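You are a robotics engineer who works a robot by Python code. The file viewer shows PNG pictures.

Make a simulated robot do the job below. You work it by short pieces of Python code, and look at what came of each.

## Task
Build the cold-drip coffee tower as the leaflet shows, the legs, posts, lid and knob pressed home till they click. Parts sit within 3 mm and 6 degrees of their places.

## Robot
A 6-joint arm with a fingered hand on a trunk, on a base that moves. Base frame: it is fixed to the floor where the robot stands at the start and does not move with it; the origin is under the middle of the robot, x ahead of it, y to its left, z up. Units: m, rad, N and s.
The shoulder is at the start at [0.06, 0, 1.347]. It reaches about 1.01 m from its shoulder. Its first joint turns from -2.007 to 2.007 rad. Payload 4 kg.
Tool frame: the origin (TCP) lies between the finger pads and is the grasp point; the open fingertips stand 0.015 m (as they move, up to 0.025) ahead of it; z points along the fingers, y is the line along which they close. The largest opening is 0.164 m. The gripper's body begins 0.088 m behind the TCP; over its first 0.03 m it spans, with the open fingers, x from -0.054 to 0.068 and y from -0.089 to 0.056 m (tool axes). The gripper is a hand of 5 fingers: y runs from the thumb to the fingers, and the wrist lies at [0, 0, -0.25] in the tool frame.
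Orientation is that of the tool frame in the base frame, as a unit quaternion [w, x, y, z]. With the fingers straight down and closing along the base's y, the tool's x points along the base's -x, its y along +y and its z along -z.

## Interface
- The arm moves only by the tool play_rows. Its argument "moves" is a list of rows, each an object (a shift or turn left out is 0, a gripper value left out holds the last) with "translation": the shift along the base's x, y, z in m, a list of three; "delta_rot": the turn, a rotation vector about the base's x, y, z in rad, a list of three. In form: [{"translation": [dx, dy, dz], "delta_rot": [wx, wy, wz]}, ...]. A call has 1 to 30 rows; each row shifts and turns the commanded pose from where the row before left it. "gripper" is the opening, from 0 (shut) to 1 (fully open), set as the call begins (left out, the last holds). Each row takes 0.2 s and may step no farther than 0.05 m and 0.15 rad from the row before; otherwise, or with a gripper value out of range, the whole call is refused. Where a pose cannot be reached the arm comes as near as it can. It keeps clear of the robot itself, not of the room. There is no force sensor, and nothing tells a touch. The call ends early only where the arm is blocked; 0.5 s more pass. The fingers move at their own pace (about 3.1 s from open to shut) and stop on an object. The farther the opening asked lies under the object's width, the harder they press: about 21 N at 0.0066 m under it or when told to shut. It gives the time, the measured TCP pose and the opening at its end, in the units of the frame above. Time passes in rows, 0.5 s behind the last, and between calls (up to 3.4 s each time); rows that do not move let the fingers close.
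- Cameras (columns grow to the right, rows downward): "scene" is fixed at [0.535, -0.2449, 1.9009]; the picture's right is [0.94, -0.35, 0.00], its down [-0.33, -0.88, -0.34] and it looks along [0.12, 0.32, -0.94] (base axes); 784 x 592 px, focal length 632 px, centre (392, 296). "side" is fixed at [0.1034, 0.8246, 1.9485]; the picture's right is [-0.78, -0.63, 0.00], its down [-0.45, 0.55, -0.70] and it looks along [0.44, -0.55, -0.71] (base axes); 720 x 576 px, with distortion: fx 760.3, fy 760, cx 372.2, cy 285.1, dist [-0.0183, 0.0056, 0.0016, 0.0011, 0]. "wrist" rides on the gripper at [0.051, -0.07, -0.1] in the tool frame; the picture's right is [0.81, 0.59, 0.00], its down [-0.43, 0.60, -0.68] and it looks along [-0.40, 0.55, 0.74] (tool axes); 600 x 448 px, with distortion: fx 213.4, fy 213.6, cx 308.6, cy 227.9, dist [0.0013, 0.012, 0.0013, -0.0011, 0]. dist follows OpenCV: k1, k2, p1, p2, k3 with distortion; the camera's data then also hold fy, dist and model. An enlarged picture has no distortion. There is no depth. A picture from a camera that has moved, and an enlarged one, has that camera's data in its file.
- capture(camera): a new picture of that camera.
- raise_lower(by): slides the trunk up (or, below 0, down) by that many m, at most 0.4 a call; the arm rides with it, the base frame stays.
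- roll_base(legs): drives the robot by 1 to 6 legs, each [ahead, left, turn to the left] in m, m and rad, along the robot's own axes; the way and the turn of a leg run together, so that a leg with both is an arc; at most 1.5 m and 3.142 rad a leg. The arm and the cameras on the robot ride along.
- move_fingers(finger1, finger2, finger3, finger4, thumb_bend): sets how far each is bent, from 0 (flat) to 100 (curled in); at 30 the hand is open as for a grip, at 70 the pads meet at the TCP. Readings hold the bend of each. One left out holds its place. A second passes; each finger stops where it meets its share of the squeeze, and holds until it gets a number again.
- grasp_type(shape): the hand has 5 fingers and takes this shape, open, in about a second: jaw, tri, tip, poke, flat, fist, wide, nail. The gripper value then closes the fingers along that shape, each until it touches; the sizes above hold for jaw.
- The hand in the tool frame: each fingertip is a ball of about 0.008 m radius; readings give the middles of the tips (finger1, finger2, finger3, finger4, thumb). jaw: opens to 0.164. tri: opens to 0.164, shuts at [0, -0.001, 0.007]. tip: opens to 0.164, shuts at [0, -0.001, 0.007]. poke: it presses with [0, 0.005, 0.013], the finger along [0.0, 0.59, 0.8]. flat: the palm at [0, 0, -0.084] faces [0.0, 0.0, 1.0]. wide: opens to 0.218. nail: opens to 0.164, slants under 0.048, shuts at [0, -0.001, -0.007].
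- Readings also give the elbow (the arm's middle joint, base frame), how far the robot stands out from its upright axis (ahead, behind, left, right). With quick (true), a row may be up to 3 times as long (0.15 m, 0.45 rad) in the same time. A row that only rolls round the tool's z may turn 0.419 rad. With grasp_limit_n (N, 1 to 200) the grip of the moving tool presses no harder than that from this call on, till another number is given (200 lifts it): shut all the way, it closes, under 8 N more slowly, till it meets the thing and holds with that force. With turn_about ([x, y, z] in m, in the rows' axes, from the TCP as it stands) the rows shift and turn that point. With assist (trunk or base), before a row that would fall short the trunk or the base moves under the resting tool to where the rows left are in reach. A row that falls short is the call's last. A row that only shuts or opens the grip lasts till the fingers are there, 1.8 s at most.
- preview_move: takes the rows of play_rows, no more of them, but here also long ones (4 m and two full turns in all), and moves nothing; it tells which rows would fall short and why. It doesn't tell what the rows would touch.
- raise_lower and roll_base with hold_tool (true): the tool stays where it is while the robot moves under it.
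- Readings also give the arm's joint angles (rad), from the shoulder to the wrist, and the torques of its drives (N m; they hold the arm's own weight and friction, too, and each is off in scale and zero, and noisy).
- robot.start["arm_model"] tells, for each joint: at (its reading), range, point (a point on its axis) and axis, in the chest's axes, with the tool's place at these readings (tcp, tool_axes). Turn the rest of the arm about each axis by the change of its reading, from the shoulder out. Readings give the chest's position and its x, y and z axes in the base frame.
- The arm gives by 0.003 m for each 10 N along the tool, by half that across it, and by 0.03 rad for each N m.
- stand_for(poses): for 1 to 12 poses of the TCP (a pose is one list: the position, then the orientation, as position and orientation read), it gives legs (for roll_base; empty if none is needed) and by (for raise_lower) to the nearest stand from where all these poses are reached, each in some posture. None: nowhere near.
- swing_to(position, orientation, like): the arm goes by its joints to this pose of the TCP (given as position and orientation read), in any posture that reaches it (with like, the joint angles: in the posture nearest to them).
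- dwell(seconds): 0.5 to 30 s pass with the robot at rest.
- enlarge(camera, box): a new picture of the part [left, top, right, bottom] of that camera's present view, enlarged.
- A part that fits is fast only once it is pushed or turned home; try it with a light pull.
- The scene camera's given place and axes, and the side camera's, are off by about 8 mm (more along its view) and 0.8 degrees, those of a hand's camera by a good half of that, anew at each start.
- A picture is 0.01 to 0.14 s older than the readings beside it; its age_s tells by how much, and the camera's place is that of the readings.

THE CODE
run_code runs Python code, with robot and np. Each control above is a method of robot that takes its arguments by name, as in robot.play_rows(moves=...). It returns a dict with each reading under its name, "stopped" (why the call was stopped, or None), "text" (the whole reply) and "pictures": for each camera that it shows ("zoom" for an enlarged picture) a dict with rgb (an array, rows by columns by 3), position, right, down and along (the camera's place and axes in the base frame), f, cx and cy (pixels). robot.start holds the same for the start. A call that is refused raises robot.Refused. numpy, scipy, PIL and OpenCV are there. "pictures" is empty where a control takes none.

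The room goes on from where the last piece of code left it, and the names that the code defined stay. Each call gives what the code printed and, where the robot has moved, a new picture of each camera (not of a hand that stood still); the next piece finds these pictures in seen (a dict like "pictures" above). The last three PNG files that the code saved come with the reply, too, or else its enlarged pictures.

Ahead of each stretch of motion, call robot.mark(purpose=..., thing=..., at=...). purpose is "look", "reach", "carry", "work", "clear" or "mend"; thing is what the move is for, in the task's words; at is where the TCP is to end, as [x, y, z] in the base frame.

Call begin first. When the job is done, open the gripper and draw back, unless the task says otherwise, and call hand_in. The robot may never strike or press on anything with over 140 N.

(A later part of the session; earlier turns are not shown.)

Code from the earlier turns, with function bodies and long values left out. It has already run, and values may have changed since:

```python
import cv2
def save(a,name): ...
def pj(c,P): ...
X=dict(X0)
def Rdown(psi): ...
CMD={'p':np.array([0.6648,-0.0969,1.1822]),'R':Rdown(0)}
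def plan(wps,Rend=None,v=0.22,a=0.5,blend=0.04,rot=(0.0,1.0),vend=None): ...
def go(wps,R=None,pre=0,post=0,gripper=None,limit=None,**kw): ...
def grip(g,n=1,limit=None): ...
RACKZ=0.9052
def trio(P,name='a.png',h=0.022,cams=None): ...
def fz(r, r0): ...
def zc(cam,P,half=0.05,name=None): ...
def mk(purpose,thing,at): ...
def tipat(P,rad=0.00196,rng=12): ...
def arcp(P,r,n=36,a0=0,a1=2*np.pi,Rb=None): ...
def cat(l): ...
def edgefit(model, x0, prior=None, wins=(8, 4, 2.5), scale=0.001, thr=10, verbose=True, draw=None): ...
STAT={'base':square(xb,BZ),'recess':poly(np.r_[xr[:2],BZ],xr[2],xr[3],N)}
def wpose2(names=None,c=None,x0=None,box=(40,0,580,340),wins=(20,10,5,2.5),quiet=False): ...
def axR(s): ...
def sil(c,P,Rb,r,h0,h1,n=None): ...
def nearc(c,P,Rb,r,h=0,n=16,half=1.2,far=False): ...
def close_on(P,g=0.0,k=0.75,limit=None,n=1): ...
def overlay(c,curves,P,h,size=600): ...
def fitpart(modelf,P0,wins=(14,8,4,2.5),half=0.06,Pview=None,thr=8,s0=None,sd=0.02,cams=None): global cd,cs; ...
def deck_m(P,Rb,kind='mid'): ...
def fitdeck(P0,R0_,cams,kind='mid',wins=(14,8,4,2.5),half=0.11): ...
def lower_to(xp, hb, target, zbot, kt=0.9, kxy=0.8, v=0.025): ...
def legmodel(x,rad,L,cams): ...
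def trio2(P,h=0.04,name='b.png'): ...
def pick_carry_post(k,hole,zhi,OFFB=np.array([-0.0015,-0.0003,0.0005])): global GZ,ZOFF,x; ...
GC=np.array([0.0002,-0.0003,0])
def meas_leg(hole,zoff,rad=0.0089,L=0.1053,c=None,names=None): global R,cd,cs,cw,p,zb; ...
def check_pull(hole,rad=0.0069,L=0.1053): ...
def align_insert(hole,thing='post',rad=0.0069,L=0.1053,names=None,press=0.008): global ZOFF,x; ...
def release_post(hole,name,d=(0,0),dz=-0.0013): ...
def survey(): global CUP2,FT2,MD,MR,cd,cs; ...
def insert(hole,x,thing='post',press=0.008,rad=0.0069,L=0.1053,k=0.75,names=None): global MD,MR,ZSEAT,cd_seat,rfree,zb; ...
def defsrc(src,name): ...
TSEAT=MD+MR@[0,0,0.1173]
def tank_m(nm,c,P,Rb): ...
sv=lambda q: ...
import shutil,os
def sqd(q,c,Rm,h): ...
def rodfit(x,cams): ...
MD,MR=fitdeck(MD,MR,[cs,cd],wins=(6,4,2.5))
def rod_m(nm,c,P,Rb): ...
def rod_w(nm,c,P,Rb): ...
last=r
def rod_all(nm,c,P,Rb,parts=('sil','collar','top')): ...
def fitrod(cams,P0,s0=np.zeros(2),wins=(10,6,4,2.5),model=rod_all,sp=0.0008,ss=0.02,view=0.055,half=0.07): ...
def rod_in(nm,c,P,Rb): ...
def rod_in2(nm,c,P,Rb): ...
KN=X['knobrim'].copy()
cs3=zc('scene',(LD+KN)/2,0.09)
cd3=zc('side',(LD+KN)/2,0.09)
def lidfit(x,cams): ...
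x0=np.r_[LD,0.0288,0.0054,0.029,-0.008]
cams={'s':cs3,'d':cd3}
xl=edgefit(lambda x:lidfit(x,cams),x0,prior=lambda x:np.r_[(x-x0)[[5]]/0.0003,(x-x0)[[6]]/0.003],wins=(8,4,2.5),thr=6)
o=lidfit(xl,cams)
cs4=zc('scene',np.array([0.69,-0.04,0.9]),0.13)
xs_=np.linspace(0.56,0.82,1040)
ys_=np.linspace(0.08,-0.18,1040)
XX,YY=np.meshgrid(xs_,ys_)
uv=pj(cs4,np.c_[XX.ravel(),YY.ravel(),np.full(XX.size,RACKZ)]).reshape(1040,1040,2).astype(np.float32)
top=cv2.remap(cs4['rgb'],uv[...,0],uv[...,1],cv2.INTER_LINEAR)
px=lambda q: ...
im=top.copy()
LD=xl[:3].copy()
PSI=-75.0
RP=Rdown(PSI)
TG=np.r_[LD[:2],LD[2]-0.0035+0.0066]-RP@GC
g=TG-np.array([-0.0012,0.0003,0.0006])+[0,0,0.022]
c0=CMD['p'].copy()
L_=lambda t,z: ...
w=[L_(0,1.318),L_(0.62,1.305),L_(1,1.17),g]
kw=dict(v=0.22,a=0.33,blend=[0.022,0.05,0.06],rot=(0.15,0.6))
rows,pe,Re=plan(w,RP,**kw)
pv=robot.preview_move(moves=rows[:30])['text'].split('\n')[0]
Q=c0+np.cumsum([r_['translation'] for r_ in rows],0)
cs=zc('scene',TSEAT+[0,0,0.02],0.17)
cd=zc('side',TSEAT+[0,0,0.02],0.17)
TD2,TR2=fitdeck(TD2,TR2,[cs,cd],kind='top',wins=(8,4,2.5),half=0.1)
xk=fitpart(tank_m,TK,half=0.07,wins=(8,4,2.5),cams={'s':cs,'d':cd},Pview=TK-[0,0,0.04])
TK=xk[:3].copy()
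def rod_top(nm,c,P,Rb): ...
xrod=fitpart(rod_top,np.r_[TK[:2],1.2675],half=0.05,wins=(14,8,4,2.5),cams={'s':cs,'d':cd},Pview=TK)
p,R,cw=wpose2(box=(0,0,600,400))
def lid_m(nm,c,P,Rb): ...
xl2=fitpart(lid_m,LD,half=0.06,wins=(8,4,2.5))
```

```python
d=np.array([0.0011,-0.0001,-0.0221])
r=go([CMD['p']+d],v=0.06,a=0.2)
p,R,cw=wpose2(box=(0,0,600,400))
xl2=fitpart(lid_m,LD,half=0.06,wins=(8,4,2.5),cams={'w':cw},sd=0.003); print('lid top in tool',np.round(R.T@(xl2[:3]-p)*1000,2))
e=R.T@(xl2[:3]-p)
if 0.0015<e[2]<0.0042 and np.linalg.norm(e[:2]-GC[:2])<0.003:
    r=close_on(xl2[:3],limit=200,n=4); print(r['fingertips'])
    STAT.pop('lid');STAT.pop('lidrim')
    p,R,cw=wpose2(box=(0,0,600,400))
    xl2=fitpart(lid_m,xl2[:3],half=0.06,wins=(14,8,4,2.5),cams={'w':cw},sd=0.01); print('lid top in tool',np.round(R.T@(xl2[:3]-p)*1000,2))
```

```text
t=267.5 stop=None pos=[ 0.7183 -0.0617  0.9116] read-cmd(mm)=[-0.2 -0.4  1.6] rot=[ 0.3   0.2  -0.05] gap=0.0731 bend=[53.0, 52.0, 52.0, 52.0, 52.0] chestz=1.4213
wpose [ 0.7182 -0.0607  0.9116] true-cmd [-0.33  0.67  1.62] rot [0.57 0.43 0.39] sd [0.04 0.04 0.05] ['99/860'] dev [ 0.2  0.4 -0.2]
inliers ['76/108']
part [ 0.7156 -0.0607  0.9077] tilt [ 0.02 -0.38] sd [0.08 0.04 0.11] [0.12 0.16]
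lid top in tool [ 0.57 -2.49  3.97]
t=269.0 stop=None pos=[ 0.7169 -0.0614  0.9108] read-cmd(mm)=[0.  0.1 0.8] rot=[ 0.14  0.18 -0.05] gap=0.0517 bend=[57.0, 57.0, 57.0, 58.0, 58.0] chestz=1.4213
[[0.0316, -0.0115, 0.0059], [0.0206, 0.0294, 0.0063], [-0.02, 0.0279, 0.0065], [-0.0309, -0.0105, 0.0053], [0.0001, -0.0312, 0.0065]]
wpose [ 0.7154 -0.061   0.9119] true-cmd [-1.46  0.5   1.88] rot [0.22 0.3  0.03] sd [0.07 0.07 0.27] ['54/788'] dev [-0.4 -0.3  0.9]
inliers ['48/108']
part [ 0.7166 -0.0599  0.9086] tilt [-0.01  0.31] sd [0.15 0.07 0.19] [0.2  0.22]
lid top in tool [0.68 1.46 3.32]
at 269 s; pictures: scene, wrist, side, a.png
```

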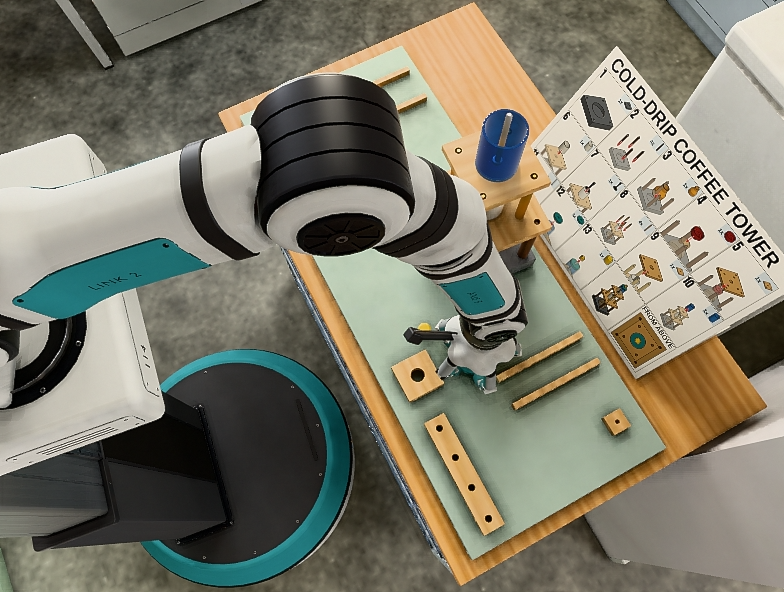

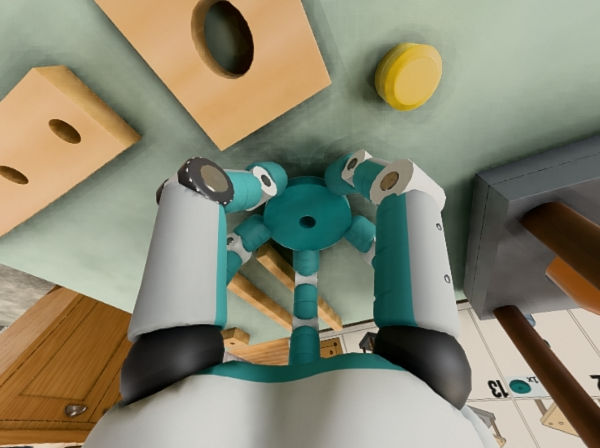

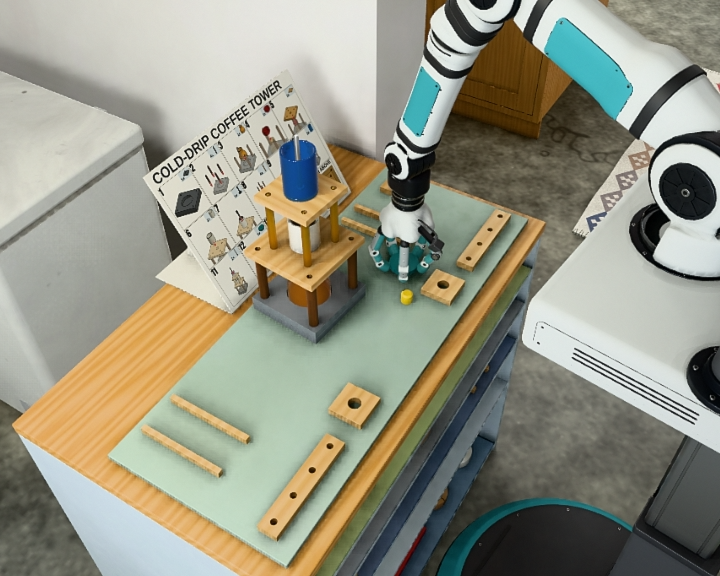

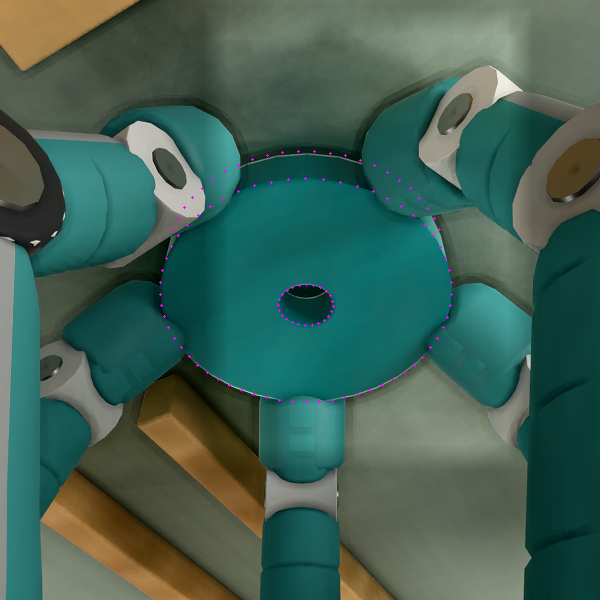

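```python
RTOP=xrod[:3].copy(); STAT['rodtop']=arcp(RTOP-[0,0,0.0003],0.0026,24)
LT_=R.T@(xl2[:3]-p)
LC=np.r_[(TK[:2]+RTOP[:2])/2+[0.00005,0.00005],0]
ph=np.r_[LC[:2],RTOP[2]+0.0165+0.005]-R@LT_; g=ph-np.array([-0.0014,0.0002,0.0012]); c0=CMD['p'].copy()
mk('carry','teal lid',np.r_[ph[:2],TK[2]+0.0133])
L_=lambda t,z:np.r_[c0[:2]+(g[:2]-c0[:2])*t,z]
w=[L_(0,1.15),L_(0.35,1.325),L_(1,1.325),g]; kw=dict(v=0.2,a=0.28,blend=[0.07,0.06,0.025])
rows,pe,Re=plan(w,**kw); pv=robot.preview_move(moves=rows[:30])['text'].split('\n')[0]; print(pv); assert 'every row' in pv
Q=c0+np.cumsum([r_['translation'] for r_ in rows],0)
for q in Q: print(np.round(q,3),'axis',round(np.linalg.norm((q-TK)[:2]),3),'mid',round(sqd(q,MD,MR,0.075),3),'top',round(sqd(q,TD2,TR2,0.055),3))
r=go(w,post=1,**kw); print(r['fingertips'])
p,R,cw=wpose2(box=(0,0,600,400))
xl2=fitpart(lid_m,p+R@LT_,half=0.07,wins=(14,8,4,2.5),Pview=p-[0,0,0.02]); print('lid top in tool',np.round(R.T@(xl2[:3]-p)*1000,2))
print('lid - target',np.round((xl2[:2]-LC[:2])*1000,2),'plug over rod',round((xl2[2]-0.0165-RTOP[2])*1000,2))
```

```text
every row is in reach
[ 0.717 -0.061  0.916] axis 0.204 mid 0.11 top 0.133
[ 0.717 -0.061  0.932] axis 0.204 mid 0.11 top 0.133
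[ 0.717 -0.061  0.959] axis 0.204 mid 0.11 top 0.133
[ 0.717 -0.061  0.997] axis 0.204 mid 0.11 top 0.133
[ 0.717 -0.061  1.037] axis 0.204 mid 0.11 top 0.133
[ 0.717 -0.061  1.076] axis 0.204 mid 0.11 top 0.133
[ 0.718 -0.06   1.116] axis 0.202 mid 0.108 top 0.131
[ 0.72  -0.054  1.155] axis 0.196 mid 0.103 top 0.125
[ 0.724 -0.045  1.193] axis 0.186 mid 0.093 top 0.115
[ 0.73  -0.032  1.23 ] axis 0.172 mid 0.08 top 0.101
[ 0.736 -0.018  1.267] axis 0.157 mid 0.066 top 0.087
[0.745 0.001 1.301] axis 0.136 mid 0.048 top 0.067
[0.758 0.031 1.321] axis 0.103 mid 0.018 top 0.037
[0.775 0.067 1.325] axis 0.063 mid 0.0 top 0.002
[0.79  0.101 1.325] axis 0.026 mid 0.0 top 0.0
[0.799 0.122 1.313] axis 0.003 mid 0.0 top 0.0
[0.8   0.124 1.297] axis 0.001 mid 0.0 top 0.0
[0.8   0.124 1.291] axis 0.001 mid 0.0 top 0.0
t=273.8 stop=None pos=[0.7984 0.1259 1.2908] read-cmd(mm)=[-1.9  1.6 -0.4] rot=[ 0.12  0.34 -0.05] gap=0.0527 bend=[58.0, 57.0, 58.0, 59.0, 58.0] chestz=1.4215
[[0.0311, -0.0094, 0.005], [0.0209, 0.0278, 0.0062], [-0.02, 0.0279, 0.0065], [-0.0313, -0.0095, 0.0047], [0.0004, -0.0312, 0.0061]]
wpose [0.7986 0.1266 1.2915] true-cmd [-1.67  2.29  0.25] rot [ 0.16 -0.02  0.04] sd [0.07 0.08 0.15] ['175/812'] dev [0.2 0.6 0.6]
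inliers ['26/108', '38/108', '36/108']
part [0.8009 0.1275 1.2884] tilt [1.05 0.07] sd [0.06 0.04 0.07] [0.16 0.17]
lid top in tool [0.25 2.48 3.05]
lid - target [0.84 1.93] plug over rod 4.33
at 274 s; pictures: scene, wrist, side, a.png
```

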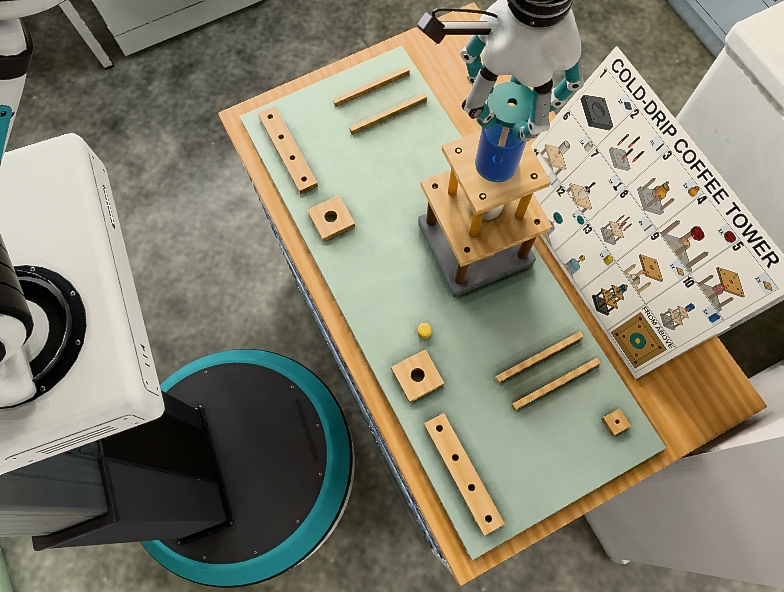

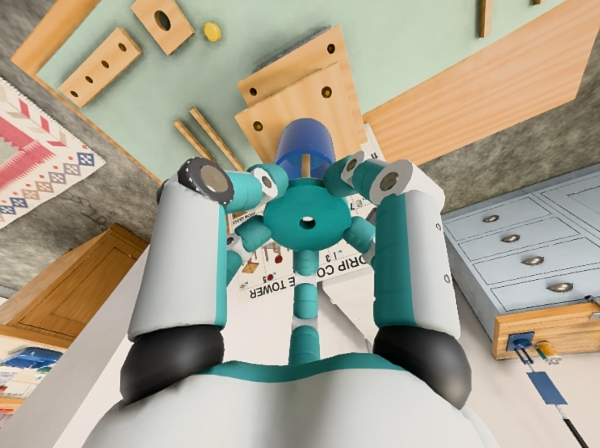

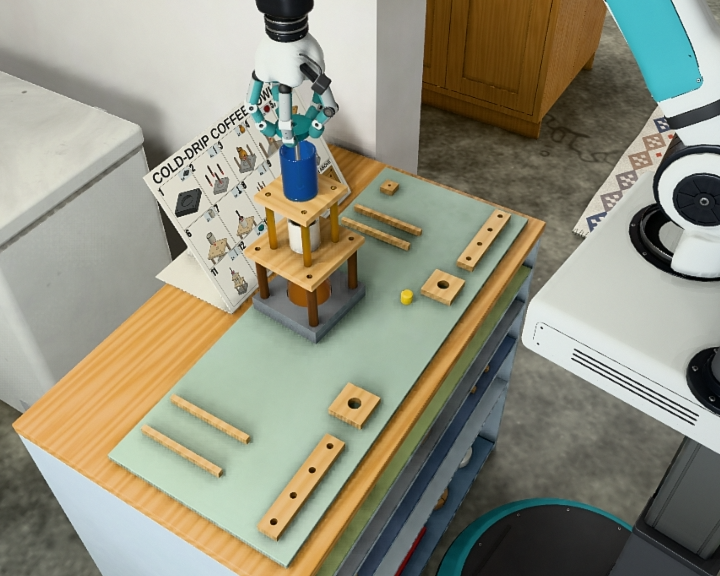

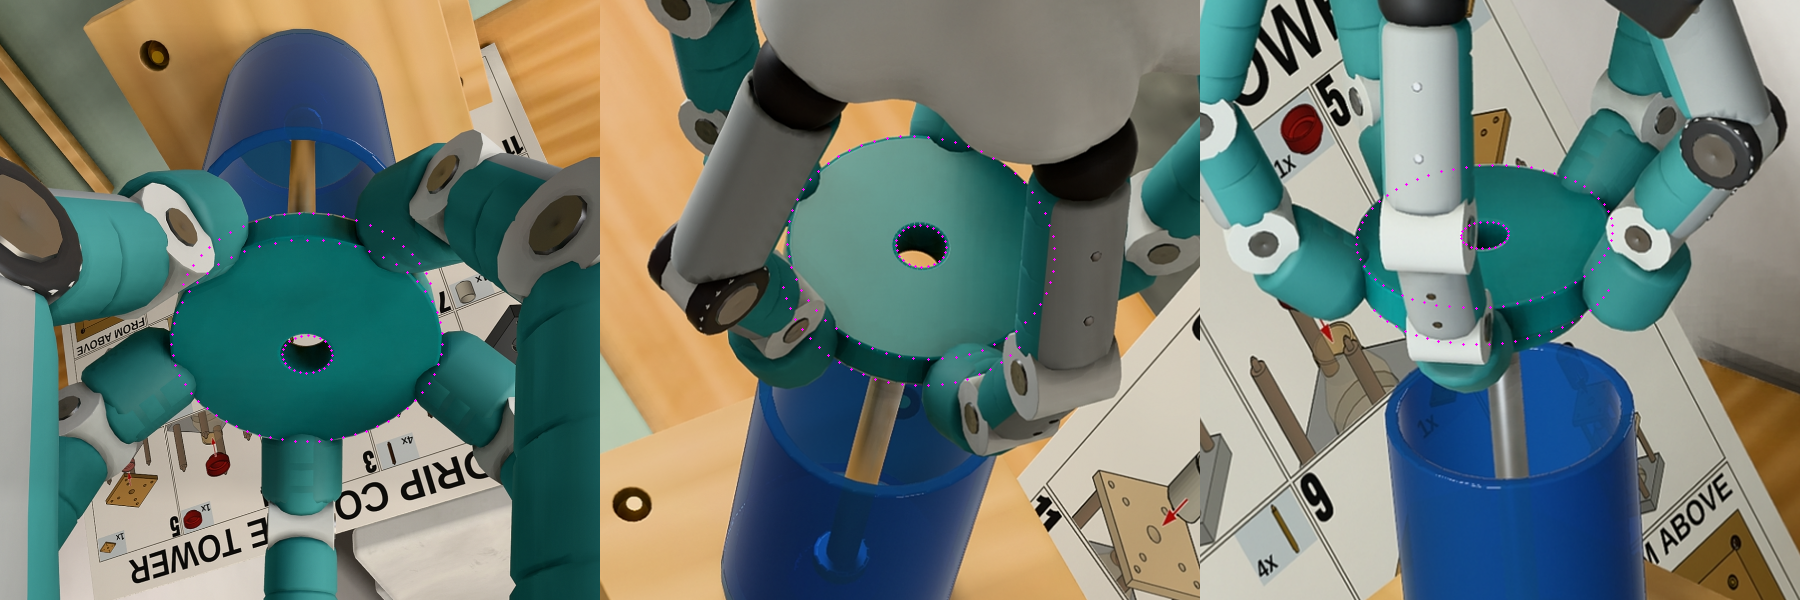

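```python
xa=fitpart(lid_m,xl2[:3],half=0.04,wins=(6,4,2.5),cams={'w':cw},thr=6); print('wrist only',np.round((xa[:2]-LC[:2])*1000,2),np.round(R.T@(xa[:3]-p)*1000,2))
shutil.copy('a.png','b.png')
xb=fitpart(lid_m,xl2[:3],half=0.04,wins=(6,4,2.5),cams={'s':cs,'d':cd},thr=6); print('fixed only',np.round((xb[:2]-LC[:2])*1000,2),np.round(R.T@(xb[:3]-p)*1000,2))
save(overlay(cw,[STAT[k][0] for k in STAT],TD2,0.13,size=900),'c.png')
```

```text
inliers ['51/108']
part [0.8    0.1275 1.2888] tilt [ 0.22 -0.13] sd [0.15 0.07 0.19] [0.22 0.22]
wrist only [-0.04  1.9 ] [0.45 1.62 2.61]
inliers ['37/108', '43/108']
part [0.8012 0.1277 1.2883] tilt [1.09 0.19] sd [0.09 0.06 0.08] [0.21 0.21]
fixed only [1.14 2.17] [0.4  2.83 3.12]
at 274 s; pictures: b.png, a.png, c.png
```

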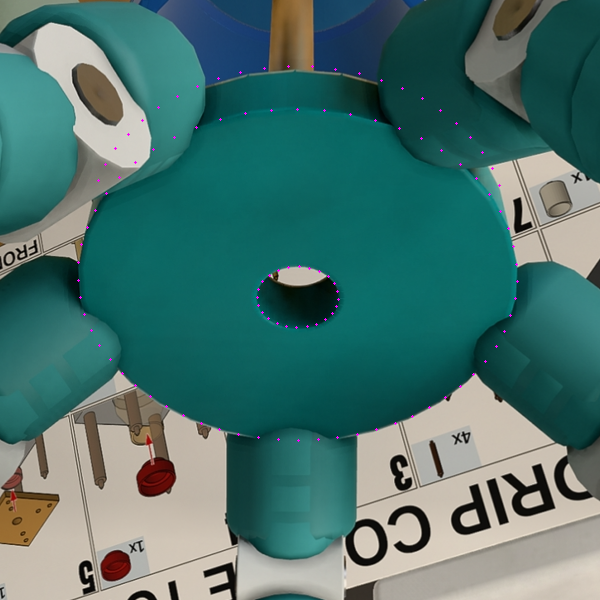

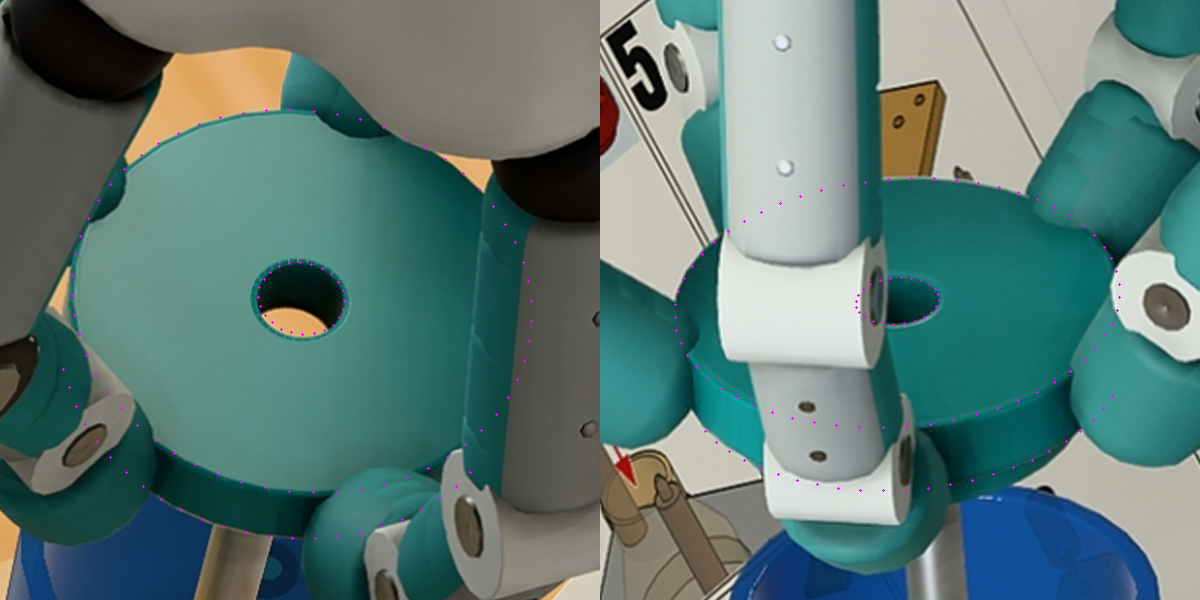

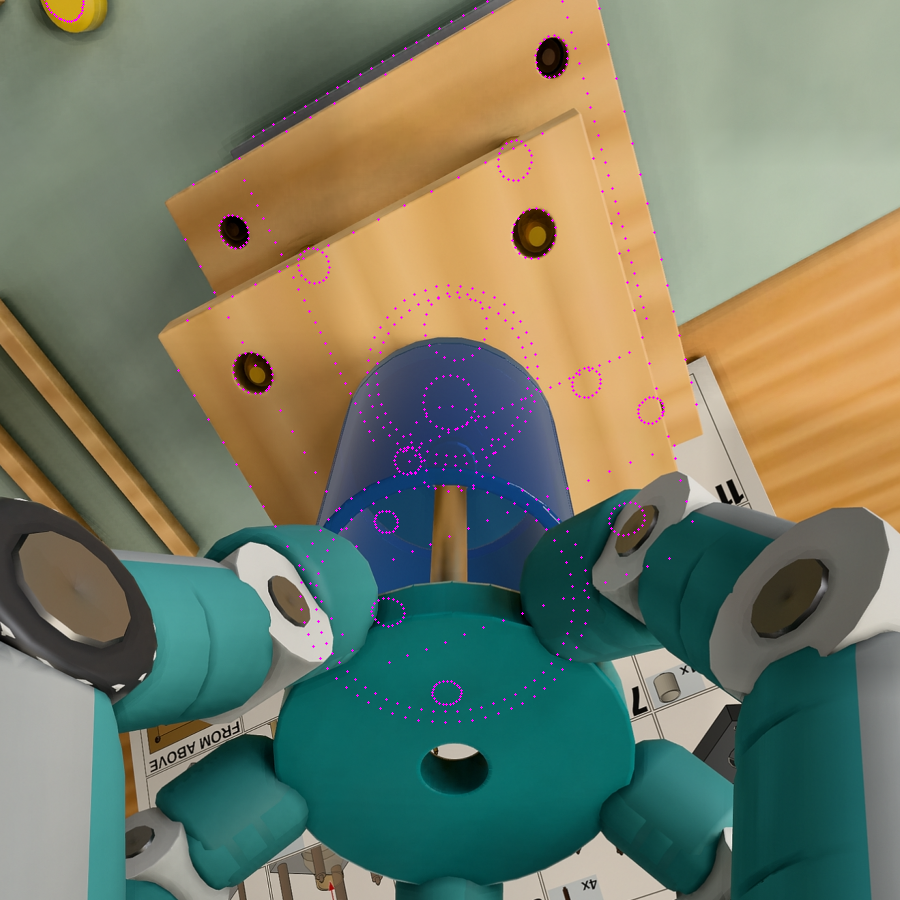

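```python
rfree=last
xm=np.r_[LC[:2]+[0.0007,0.0020],1.2884,np.radians(0.6),0.0]
r=lower_to(xm,-0.0165,LC,TK[2]+0.002,kt=0.8,kxy=0.8,v=0.03); print('N',fz(r,rfree)); print(r['fingertips'])
p,R,cw=wpose2(box=(0,0,600,400))
def lid_m(nm,c,P,Rb): return [arcp(P-Rb[:,2]*0.0003,0.0289,60,Rb=Rb),arcp(P-Rb[:,2]*0.0003,0.0054,24,Rb=Rb),nearc(c,P,Rb,0.029,-0.0097,n=24,half=1.2)]
LT_=np.array([0.0004,0.0022,0.003])
xl2=fitpart(lid_m,p+R@LT_,half=0.05,wins=(8,4,2.5),Pview=p-[0,0,0.008],thr=6); print('lid top in tool',np.round(R.T@(xl2[:3]-p)*1000,2))
print('lid - tank',np.round((xl2[:3]-TK)*1000,2))
f=tipat(RTOP-[0,0,0.0003],0.0026)
trio(xl2[:3]+[0,0,0.002],'b.png',0.014)
```

```text
t=275.3 stop=None pos=[0.7969 0.1241 1.2606] read-cmd(mm)=[-2.8  1.4 -0.2] rot=[ 0.    0.48 -0.05] gap=0.0527 bend=[58.0, 57.0, 58.0, 59.0, 58.0] chestz=1.4215
N [0.5 1.7]
[[0.0311, -0.0094, 0.005], [0.0209, 0.0278, 0.0062], [-0.02, 0.0279, 0.0065], [-0.0313, -0.0095, 0.0047], [0.0004, -0.0312, 0.0061]]
wpose [0.797  0.1245 1.2615] true-cmd [-2.64  1.75  0.77] rot [-0.08  0.07  0.04] sd [0.06 0.07 0.11] ['163/812'] dev [0.3 1.  0.2]
inliers ['39/108', '34/108', '53/108']
part [0.7991 0.1251 1.2588] tilt [0.42 0.  ] sd [0.06 0.05 0.06] [0.17 0.18]
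lid top in tool [0.09 2.18 2.77]
lid - tank [-0.63 -0.09 19.3 ]
scene not found (np.float64(0.002623286391954966), np.float64(0.44519871816830175))
one view [0.8006 0.1257 1.2673] diff mm [ 0.31 -0.15  0.  ]
at 275 s; pictures: scene, wrist, side, a.png, b.png
```

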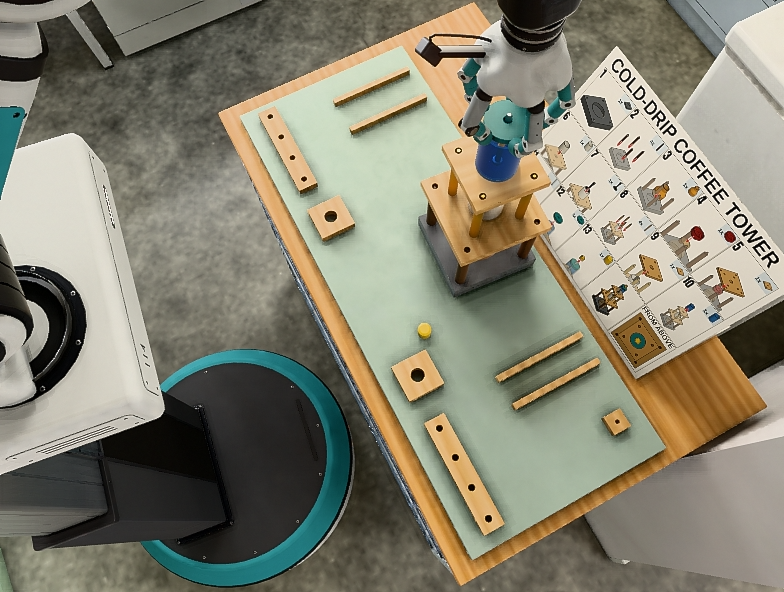

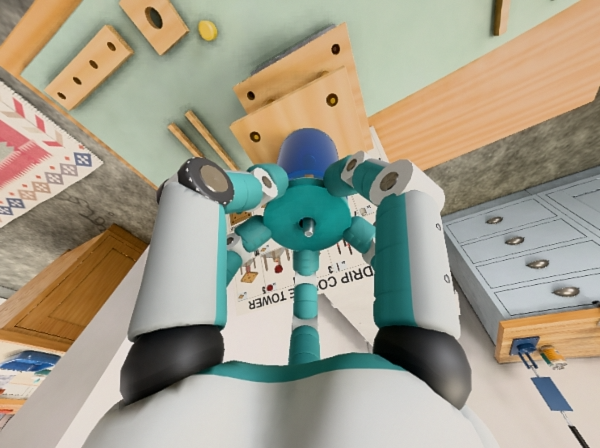

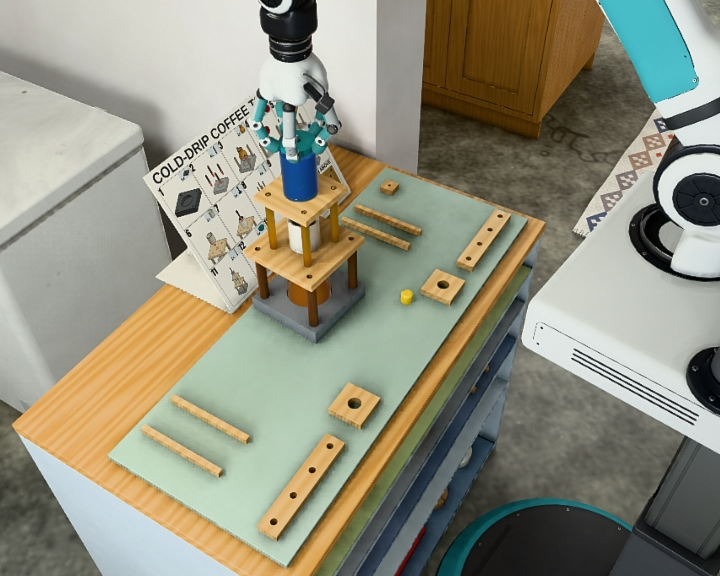

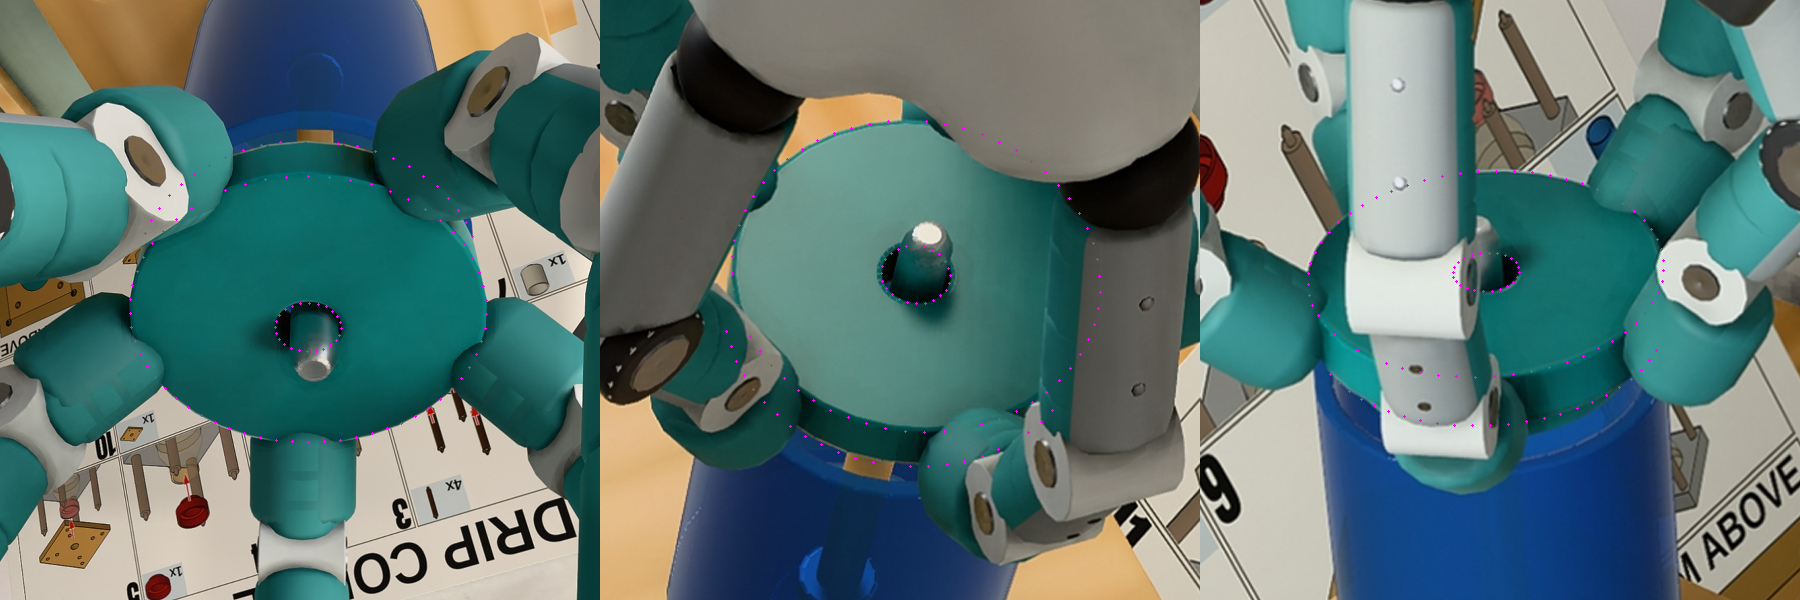

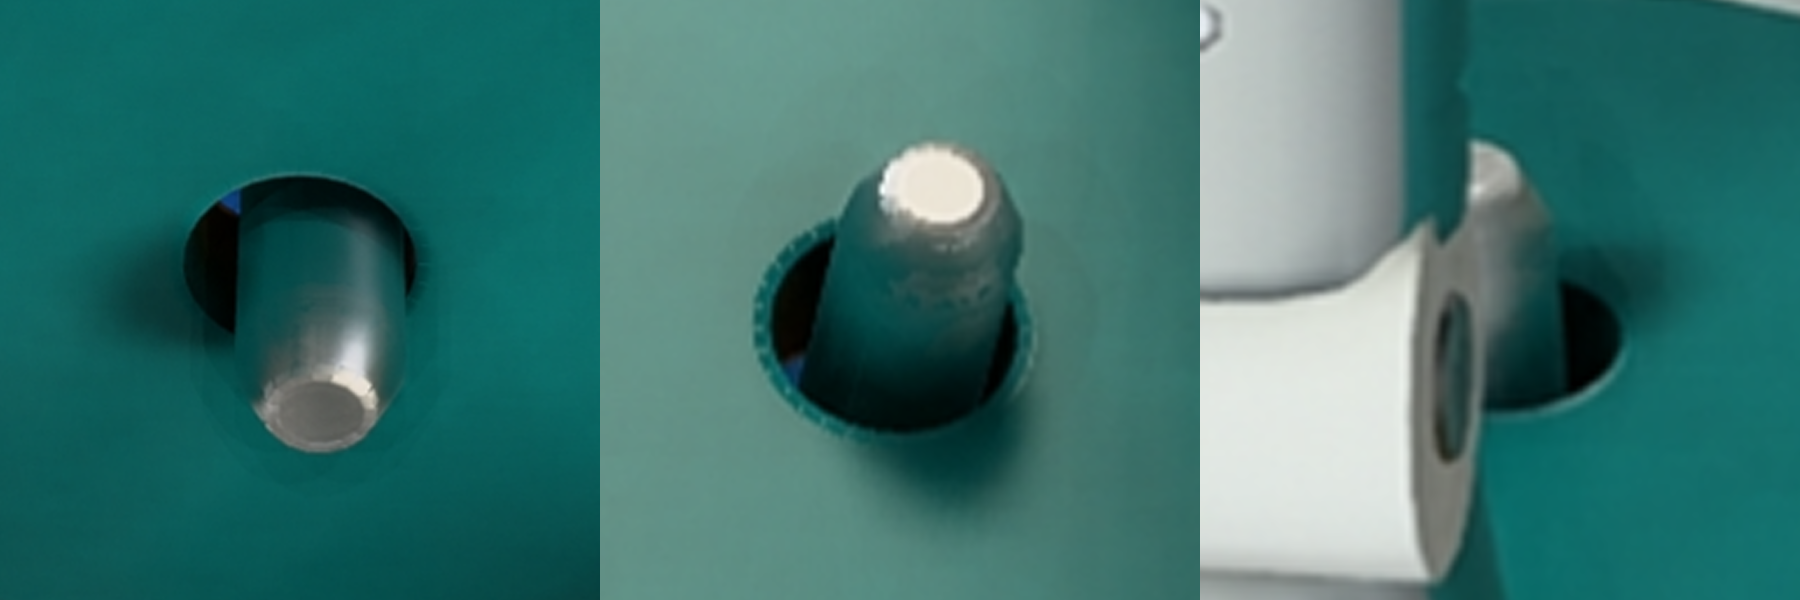

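```python
def meas_lid(view=0.008):
    global p,R,cw,xl2,LT_
    p,R,cw=wpose2(box=(0,0,600,400))
    xl2=fitpart(lid_m,p+R@LT_,half=0.05,wins=(8,4,2.5),Pview=p-[0,0,view],thr=6); LT_=R.T@(xl2[:3]-p); print('lid top in tool',np.round(LT_*1000,2))
    print('lid - tank',np.round((xl2[:3]-TK)*1000,2))
mk('work','teal lid',p-[0,0,0.0093])
rfree=last; c0=CMD['p'].copy(); ZSEAT=c0[2]-0.0093
r=go([c0+[0.0006,0.0001,-0.0008],c0+[0.0006,0.0001,-0.007]],v=0.015,blend=0.0005); F=fz(r,rfree); print('entry N',F)
if F[0]<4.5:
    r=go([np.r_[CMD['p'][:2],ZSEAT-0.0075]],v=0.02,post=1); F=fz(r,rfree); print('press N',F); print(r['fingertips'])
meas_lid()
trio(TK+[0,0,0.0],'b.png',0.045)
```

```text
t=276.3 stop=None pos=[0.7983 0.1244 1.2541] read-cmd(mm)=[-2.   1.6  0.3] rot=[ 0.    0.48 -0.05] gap=0.0527 bend=[58.0, 57.0, 58.0, 59.0, 58.0] chestz=1.4215
entry N [-1.7 -0.3]
t=277.2 stop=None pos=[0.799  0.1241 1.2507] read-cmd(mm)=[-1.3  1.3  6.7] rot=[-0.03  0.07 -0.05] gap=0.0526 bend=[58.0, 58.0, 58.0, 59.0, 58.0] chestz=1.4219
press N [15.5  8.8]
[[0.0303, -0.0104, 0.0051], [0.0201, 0.0281, 0.0055], [-0.0202, 0.0273, 0.0055], [-0.0312, -0.0099, 0.0051], [0.0004, -0.0312, 0.0061]]
wpose [0.7977 0.1248 1.2512] true-cmd [-2.59  2.    7.23] rot [-0.03 -0.23 -0.  ] sd [0.05 0.05 0.1 ] ['160/812'] dev [-0.7  0.6  0. ]
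inliers ['37/108', '21/108', '39/108']
part [0.7999 0.1253 1.2489] tilt [ 0.09 -0.26] sd [0.08 0.05 0.08] [0.17 0.15]
lid top in tool [-0.16  2.21  2.35]
lid - tank [0.13 0.03 9.4 ]
at 277 s; pictures: scene, wrist, side, a.png, b.png
```

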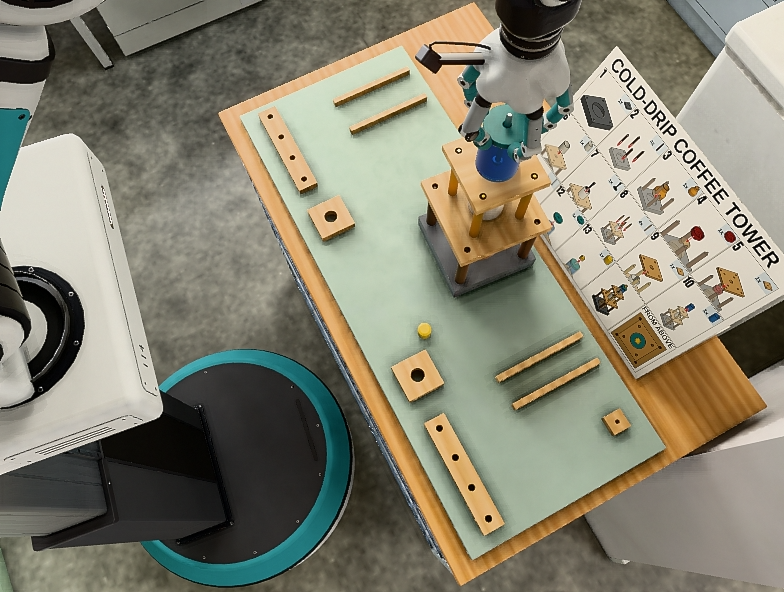

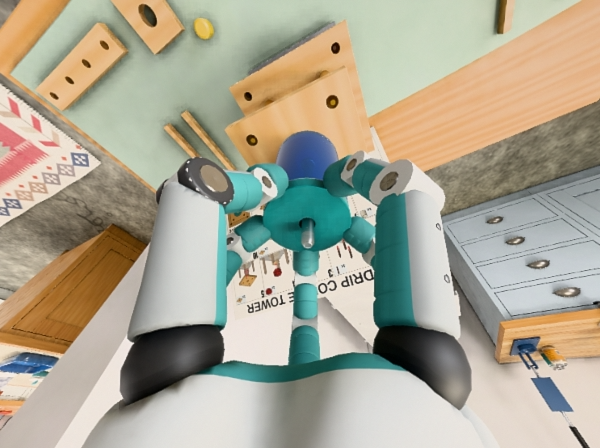

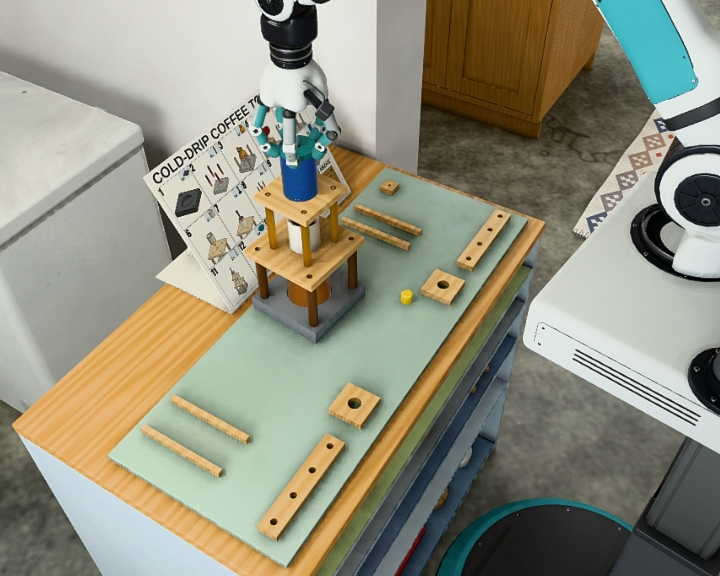

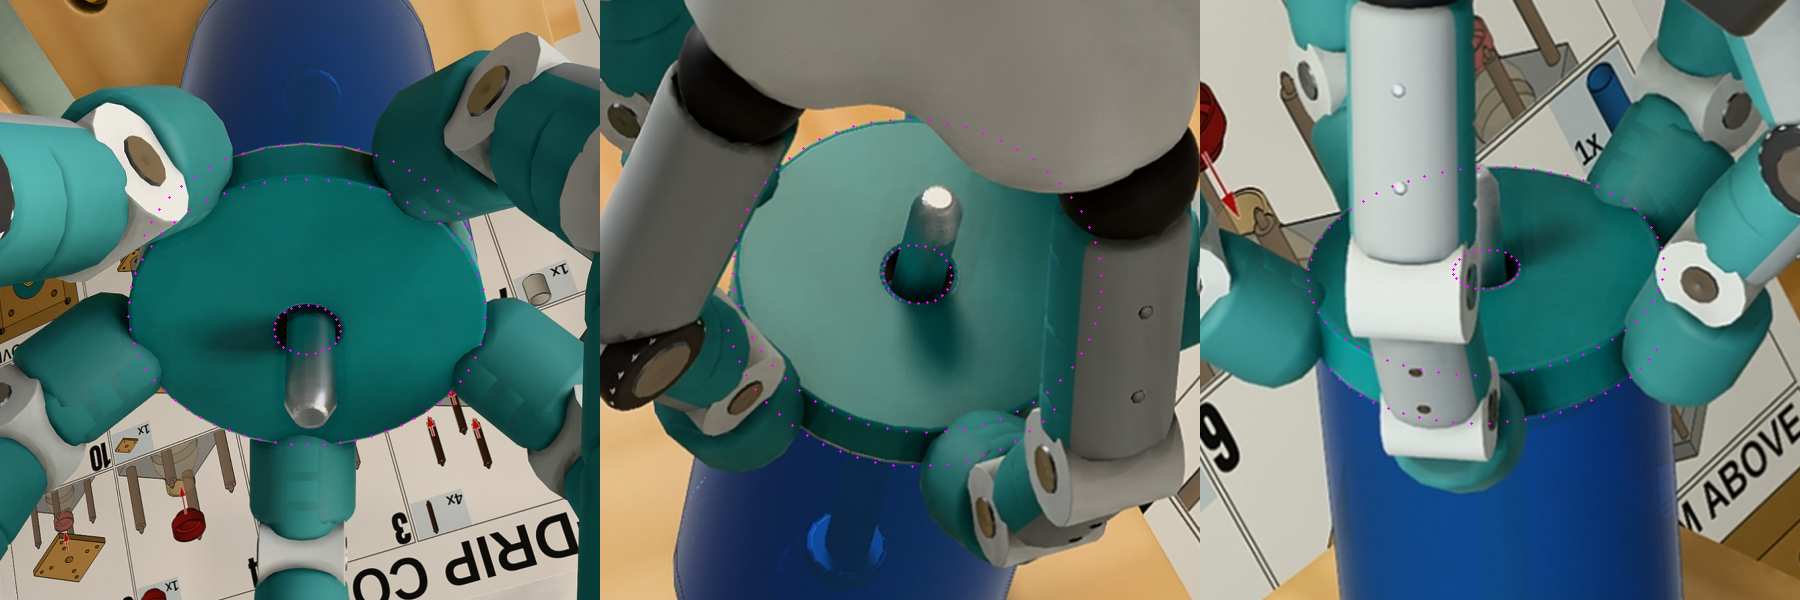

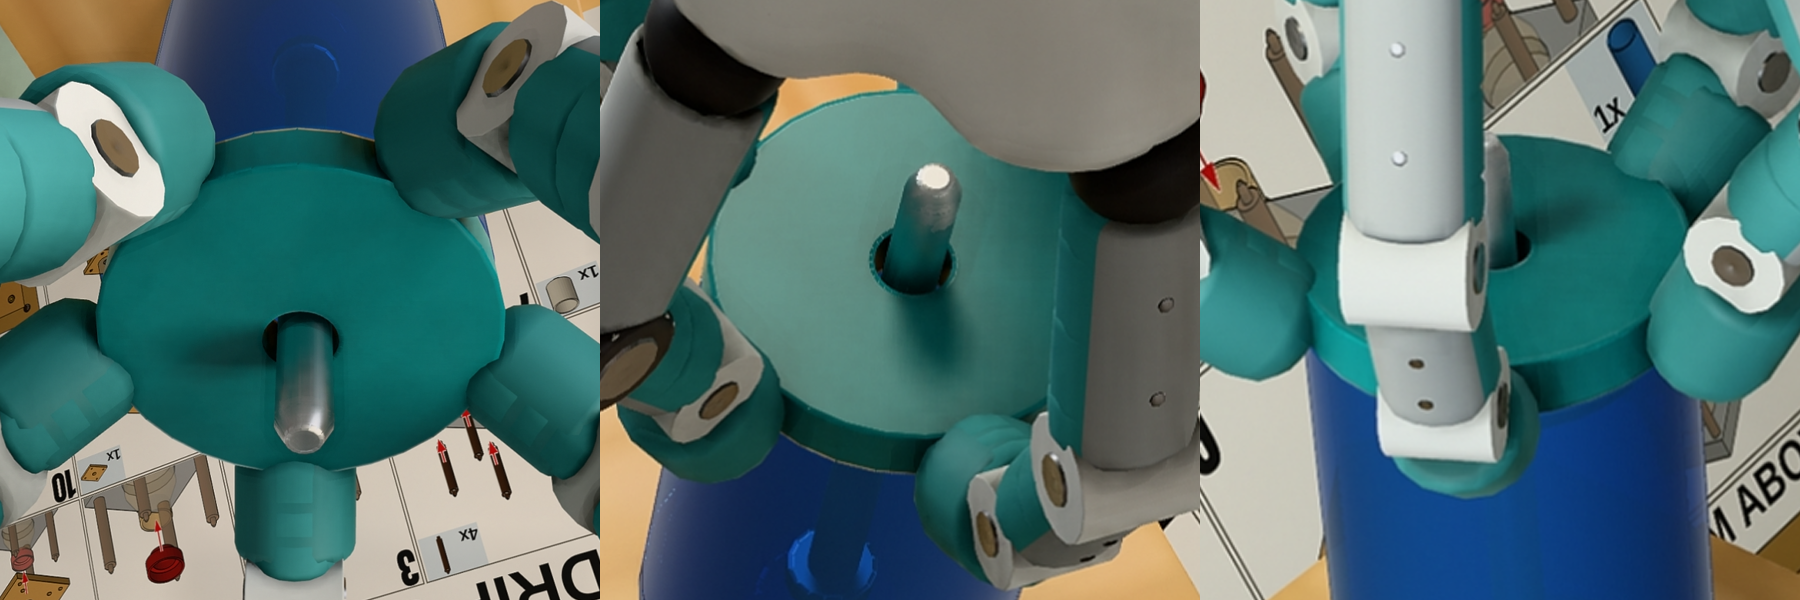

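```python
r=go([np.r_[CMD['p'][:2],ZSEAT-0.010]],v=0.02,post=1); print('press N',fz(r,rfree))
def tankbot(tag):
    global cs,cd
    cs=zc('scene',TK-[0,0,0.035],0.08); cd=zc('side',TK-[0,0,0.035],0.08)
    m=lambda nm,c,P,Rb:[sil(c,P,Rb,0.029,-0.078,-0.035),nearc(c,P,Rb,0.029,-0.080,n=40,half=1.3)]
    x=fitpart(m,TK,half=0.07,wins=(10,6,4,2.5),cams={'s':cs,'d':cd},Pview=TK-[0,0,0.035],sd=0.01)
    b=x[:3]-0.08*axR(x[3:])[:,2]; print(tag,'tank bottom - top deck mm',np.round((b-TD2)*1000,2)); return b
b0=tankbot('pressed')
r=go([np.r_[CMD['p'][:2],ZSEAT+0.0017]],v=0.025,post=1); print('pull N',fz(r,rfree))
meas_lid(); shutil.copy('a.png','b.png')
b1=tankbot('pulled'); print('tank rose by mm',round((b1[2]-b0[2])*1000,2))
```

```text
t=277.7 stop=None pos=[0.799  0.1242 1.2504] read-cmd(mm)=[-1.3  1.4  8.9] rot=[-0.03  0.07 -0.05] gap=0.0526 bend=[58.0, 58.0, 58.0, 59.0, 58.0] chestz=1.4218
press N [20.3 12.7]
inliers ['77/110', '97/110']
part [0.8    0.1252 1.2396] tilt [-0.17 -0.13] sd [0.28 0.33 0.1 ] [0.23 0.31]
pressed tank bottom - top deck mm [ 1.   -0.53  0.29]
t=278.7 stop=None pos=[0.7989 0.1225 1.2517] read-cmd(mm)=[-1.4 -0.3 -1.5] rot=[ 0.09  0.41 -0.05] gap=0.0525 bend=[58.0, 58.0, 58.0, 59.0, 58.0] chestz=1.4214
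pull N [-4.  -2.3]
wpose [0.7994 0.1241 1.2516] true-cmd [-0.82  1.24 -1.52] rot [-0.2   1.13  0.04] sd [0.06 0.06 0.14] ['134/812'] dev [ 0.4  1.4 -0.6]
inliers ['44/108', '34/108', '23/108']
part [0.8012 0.1245 1.2488] tilt [ 0.86 -0.18] sd [0.08 0.04 0.1 ] [0.15 0.17]
lid top in tool [-0.04  1.83  2.8 ]
lid - tank [ 1.44 -0.74  9.34]
inliers ['76/110', '97/110']
part [0.8001 0.1242 1.2402] tilt [-0.4 -0.2] sd [0.25 0.3  0.09] [0.21 0.28]
pulled tank bottom - top deck mm [ 1.34 -1.45  0.9 ]
tank rose by mm 0.61
at 279 s; pictures: scene, wrist, side, b.png, a.png
```

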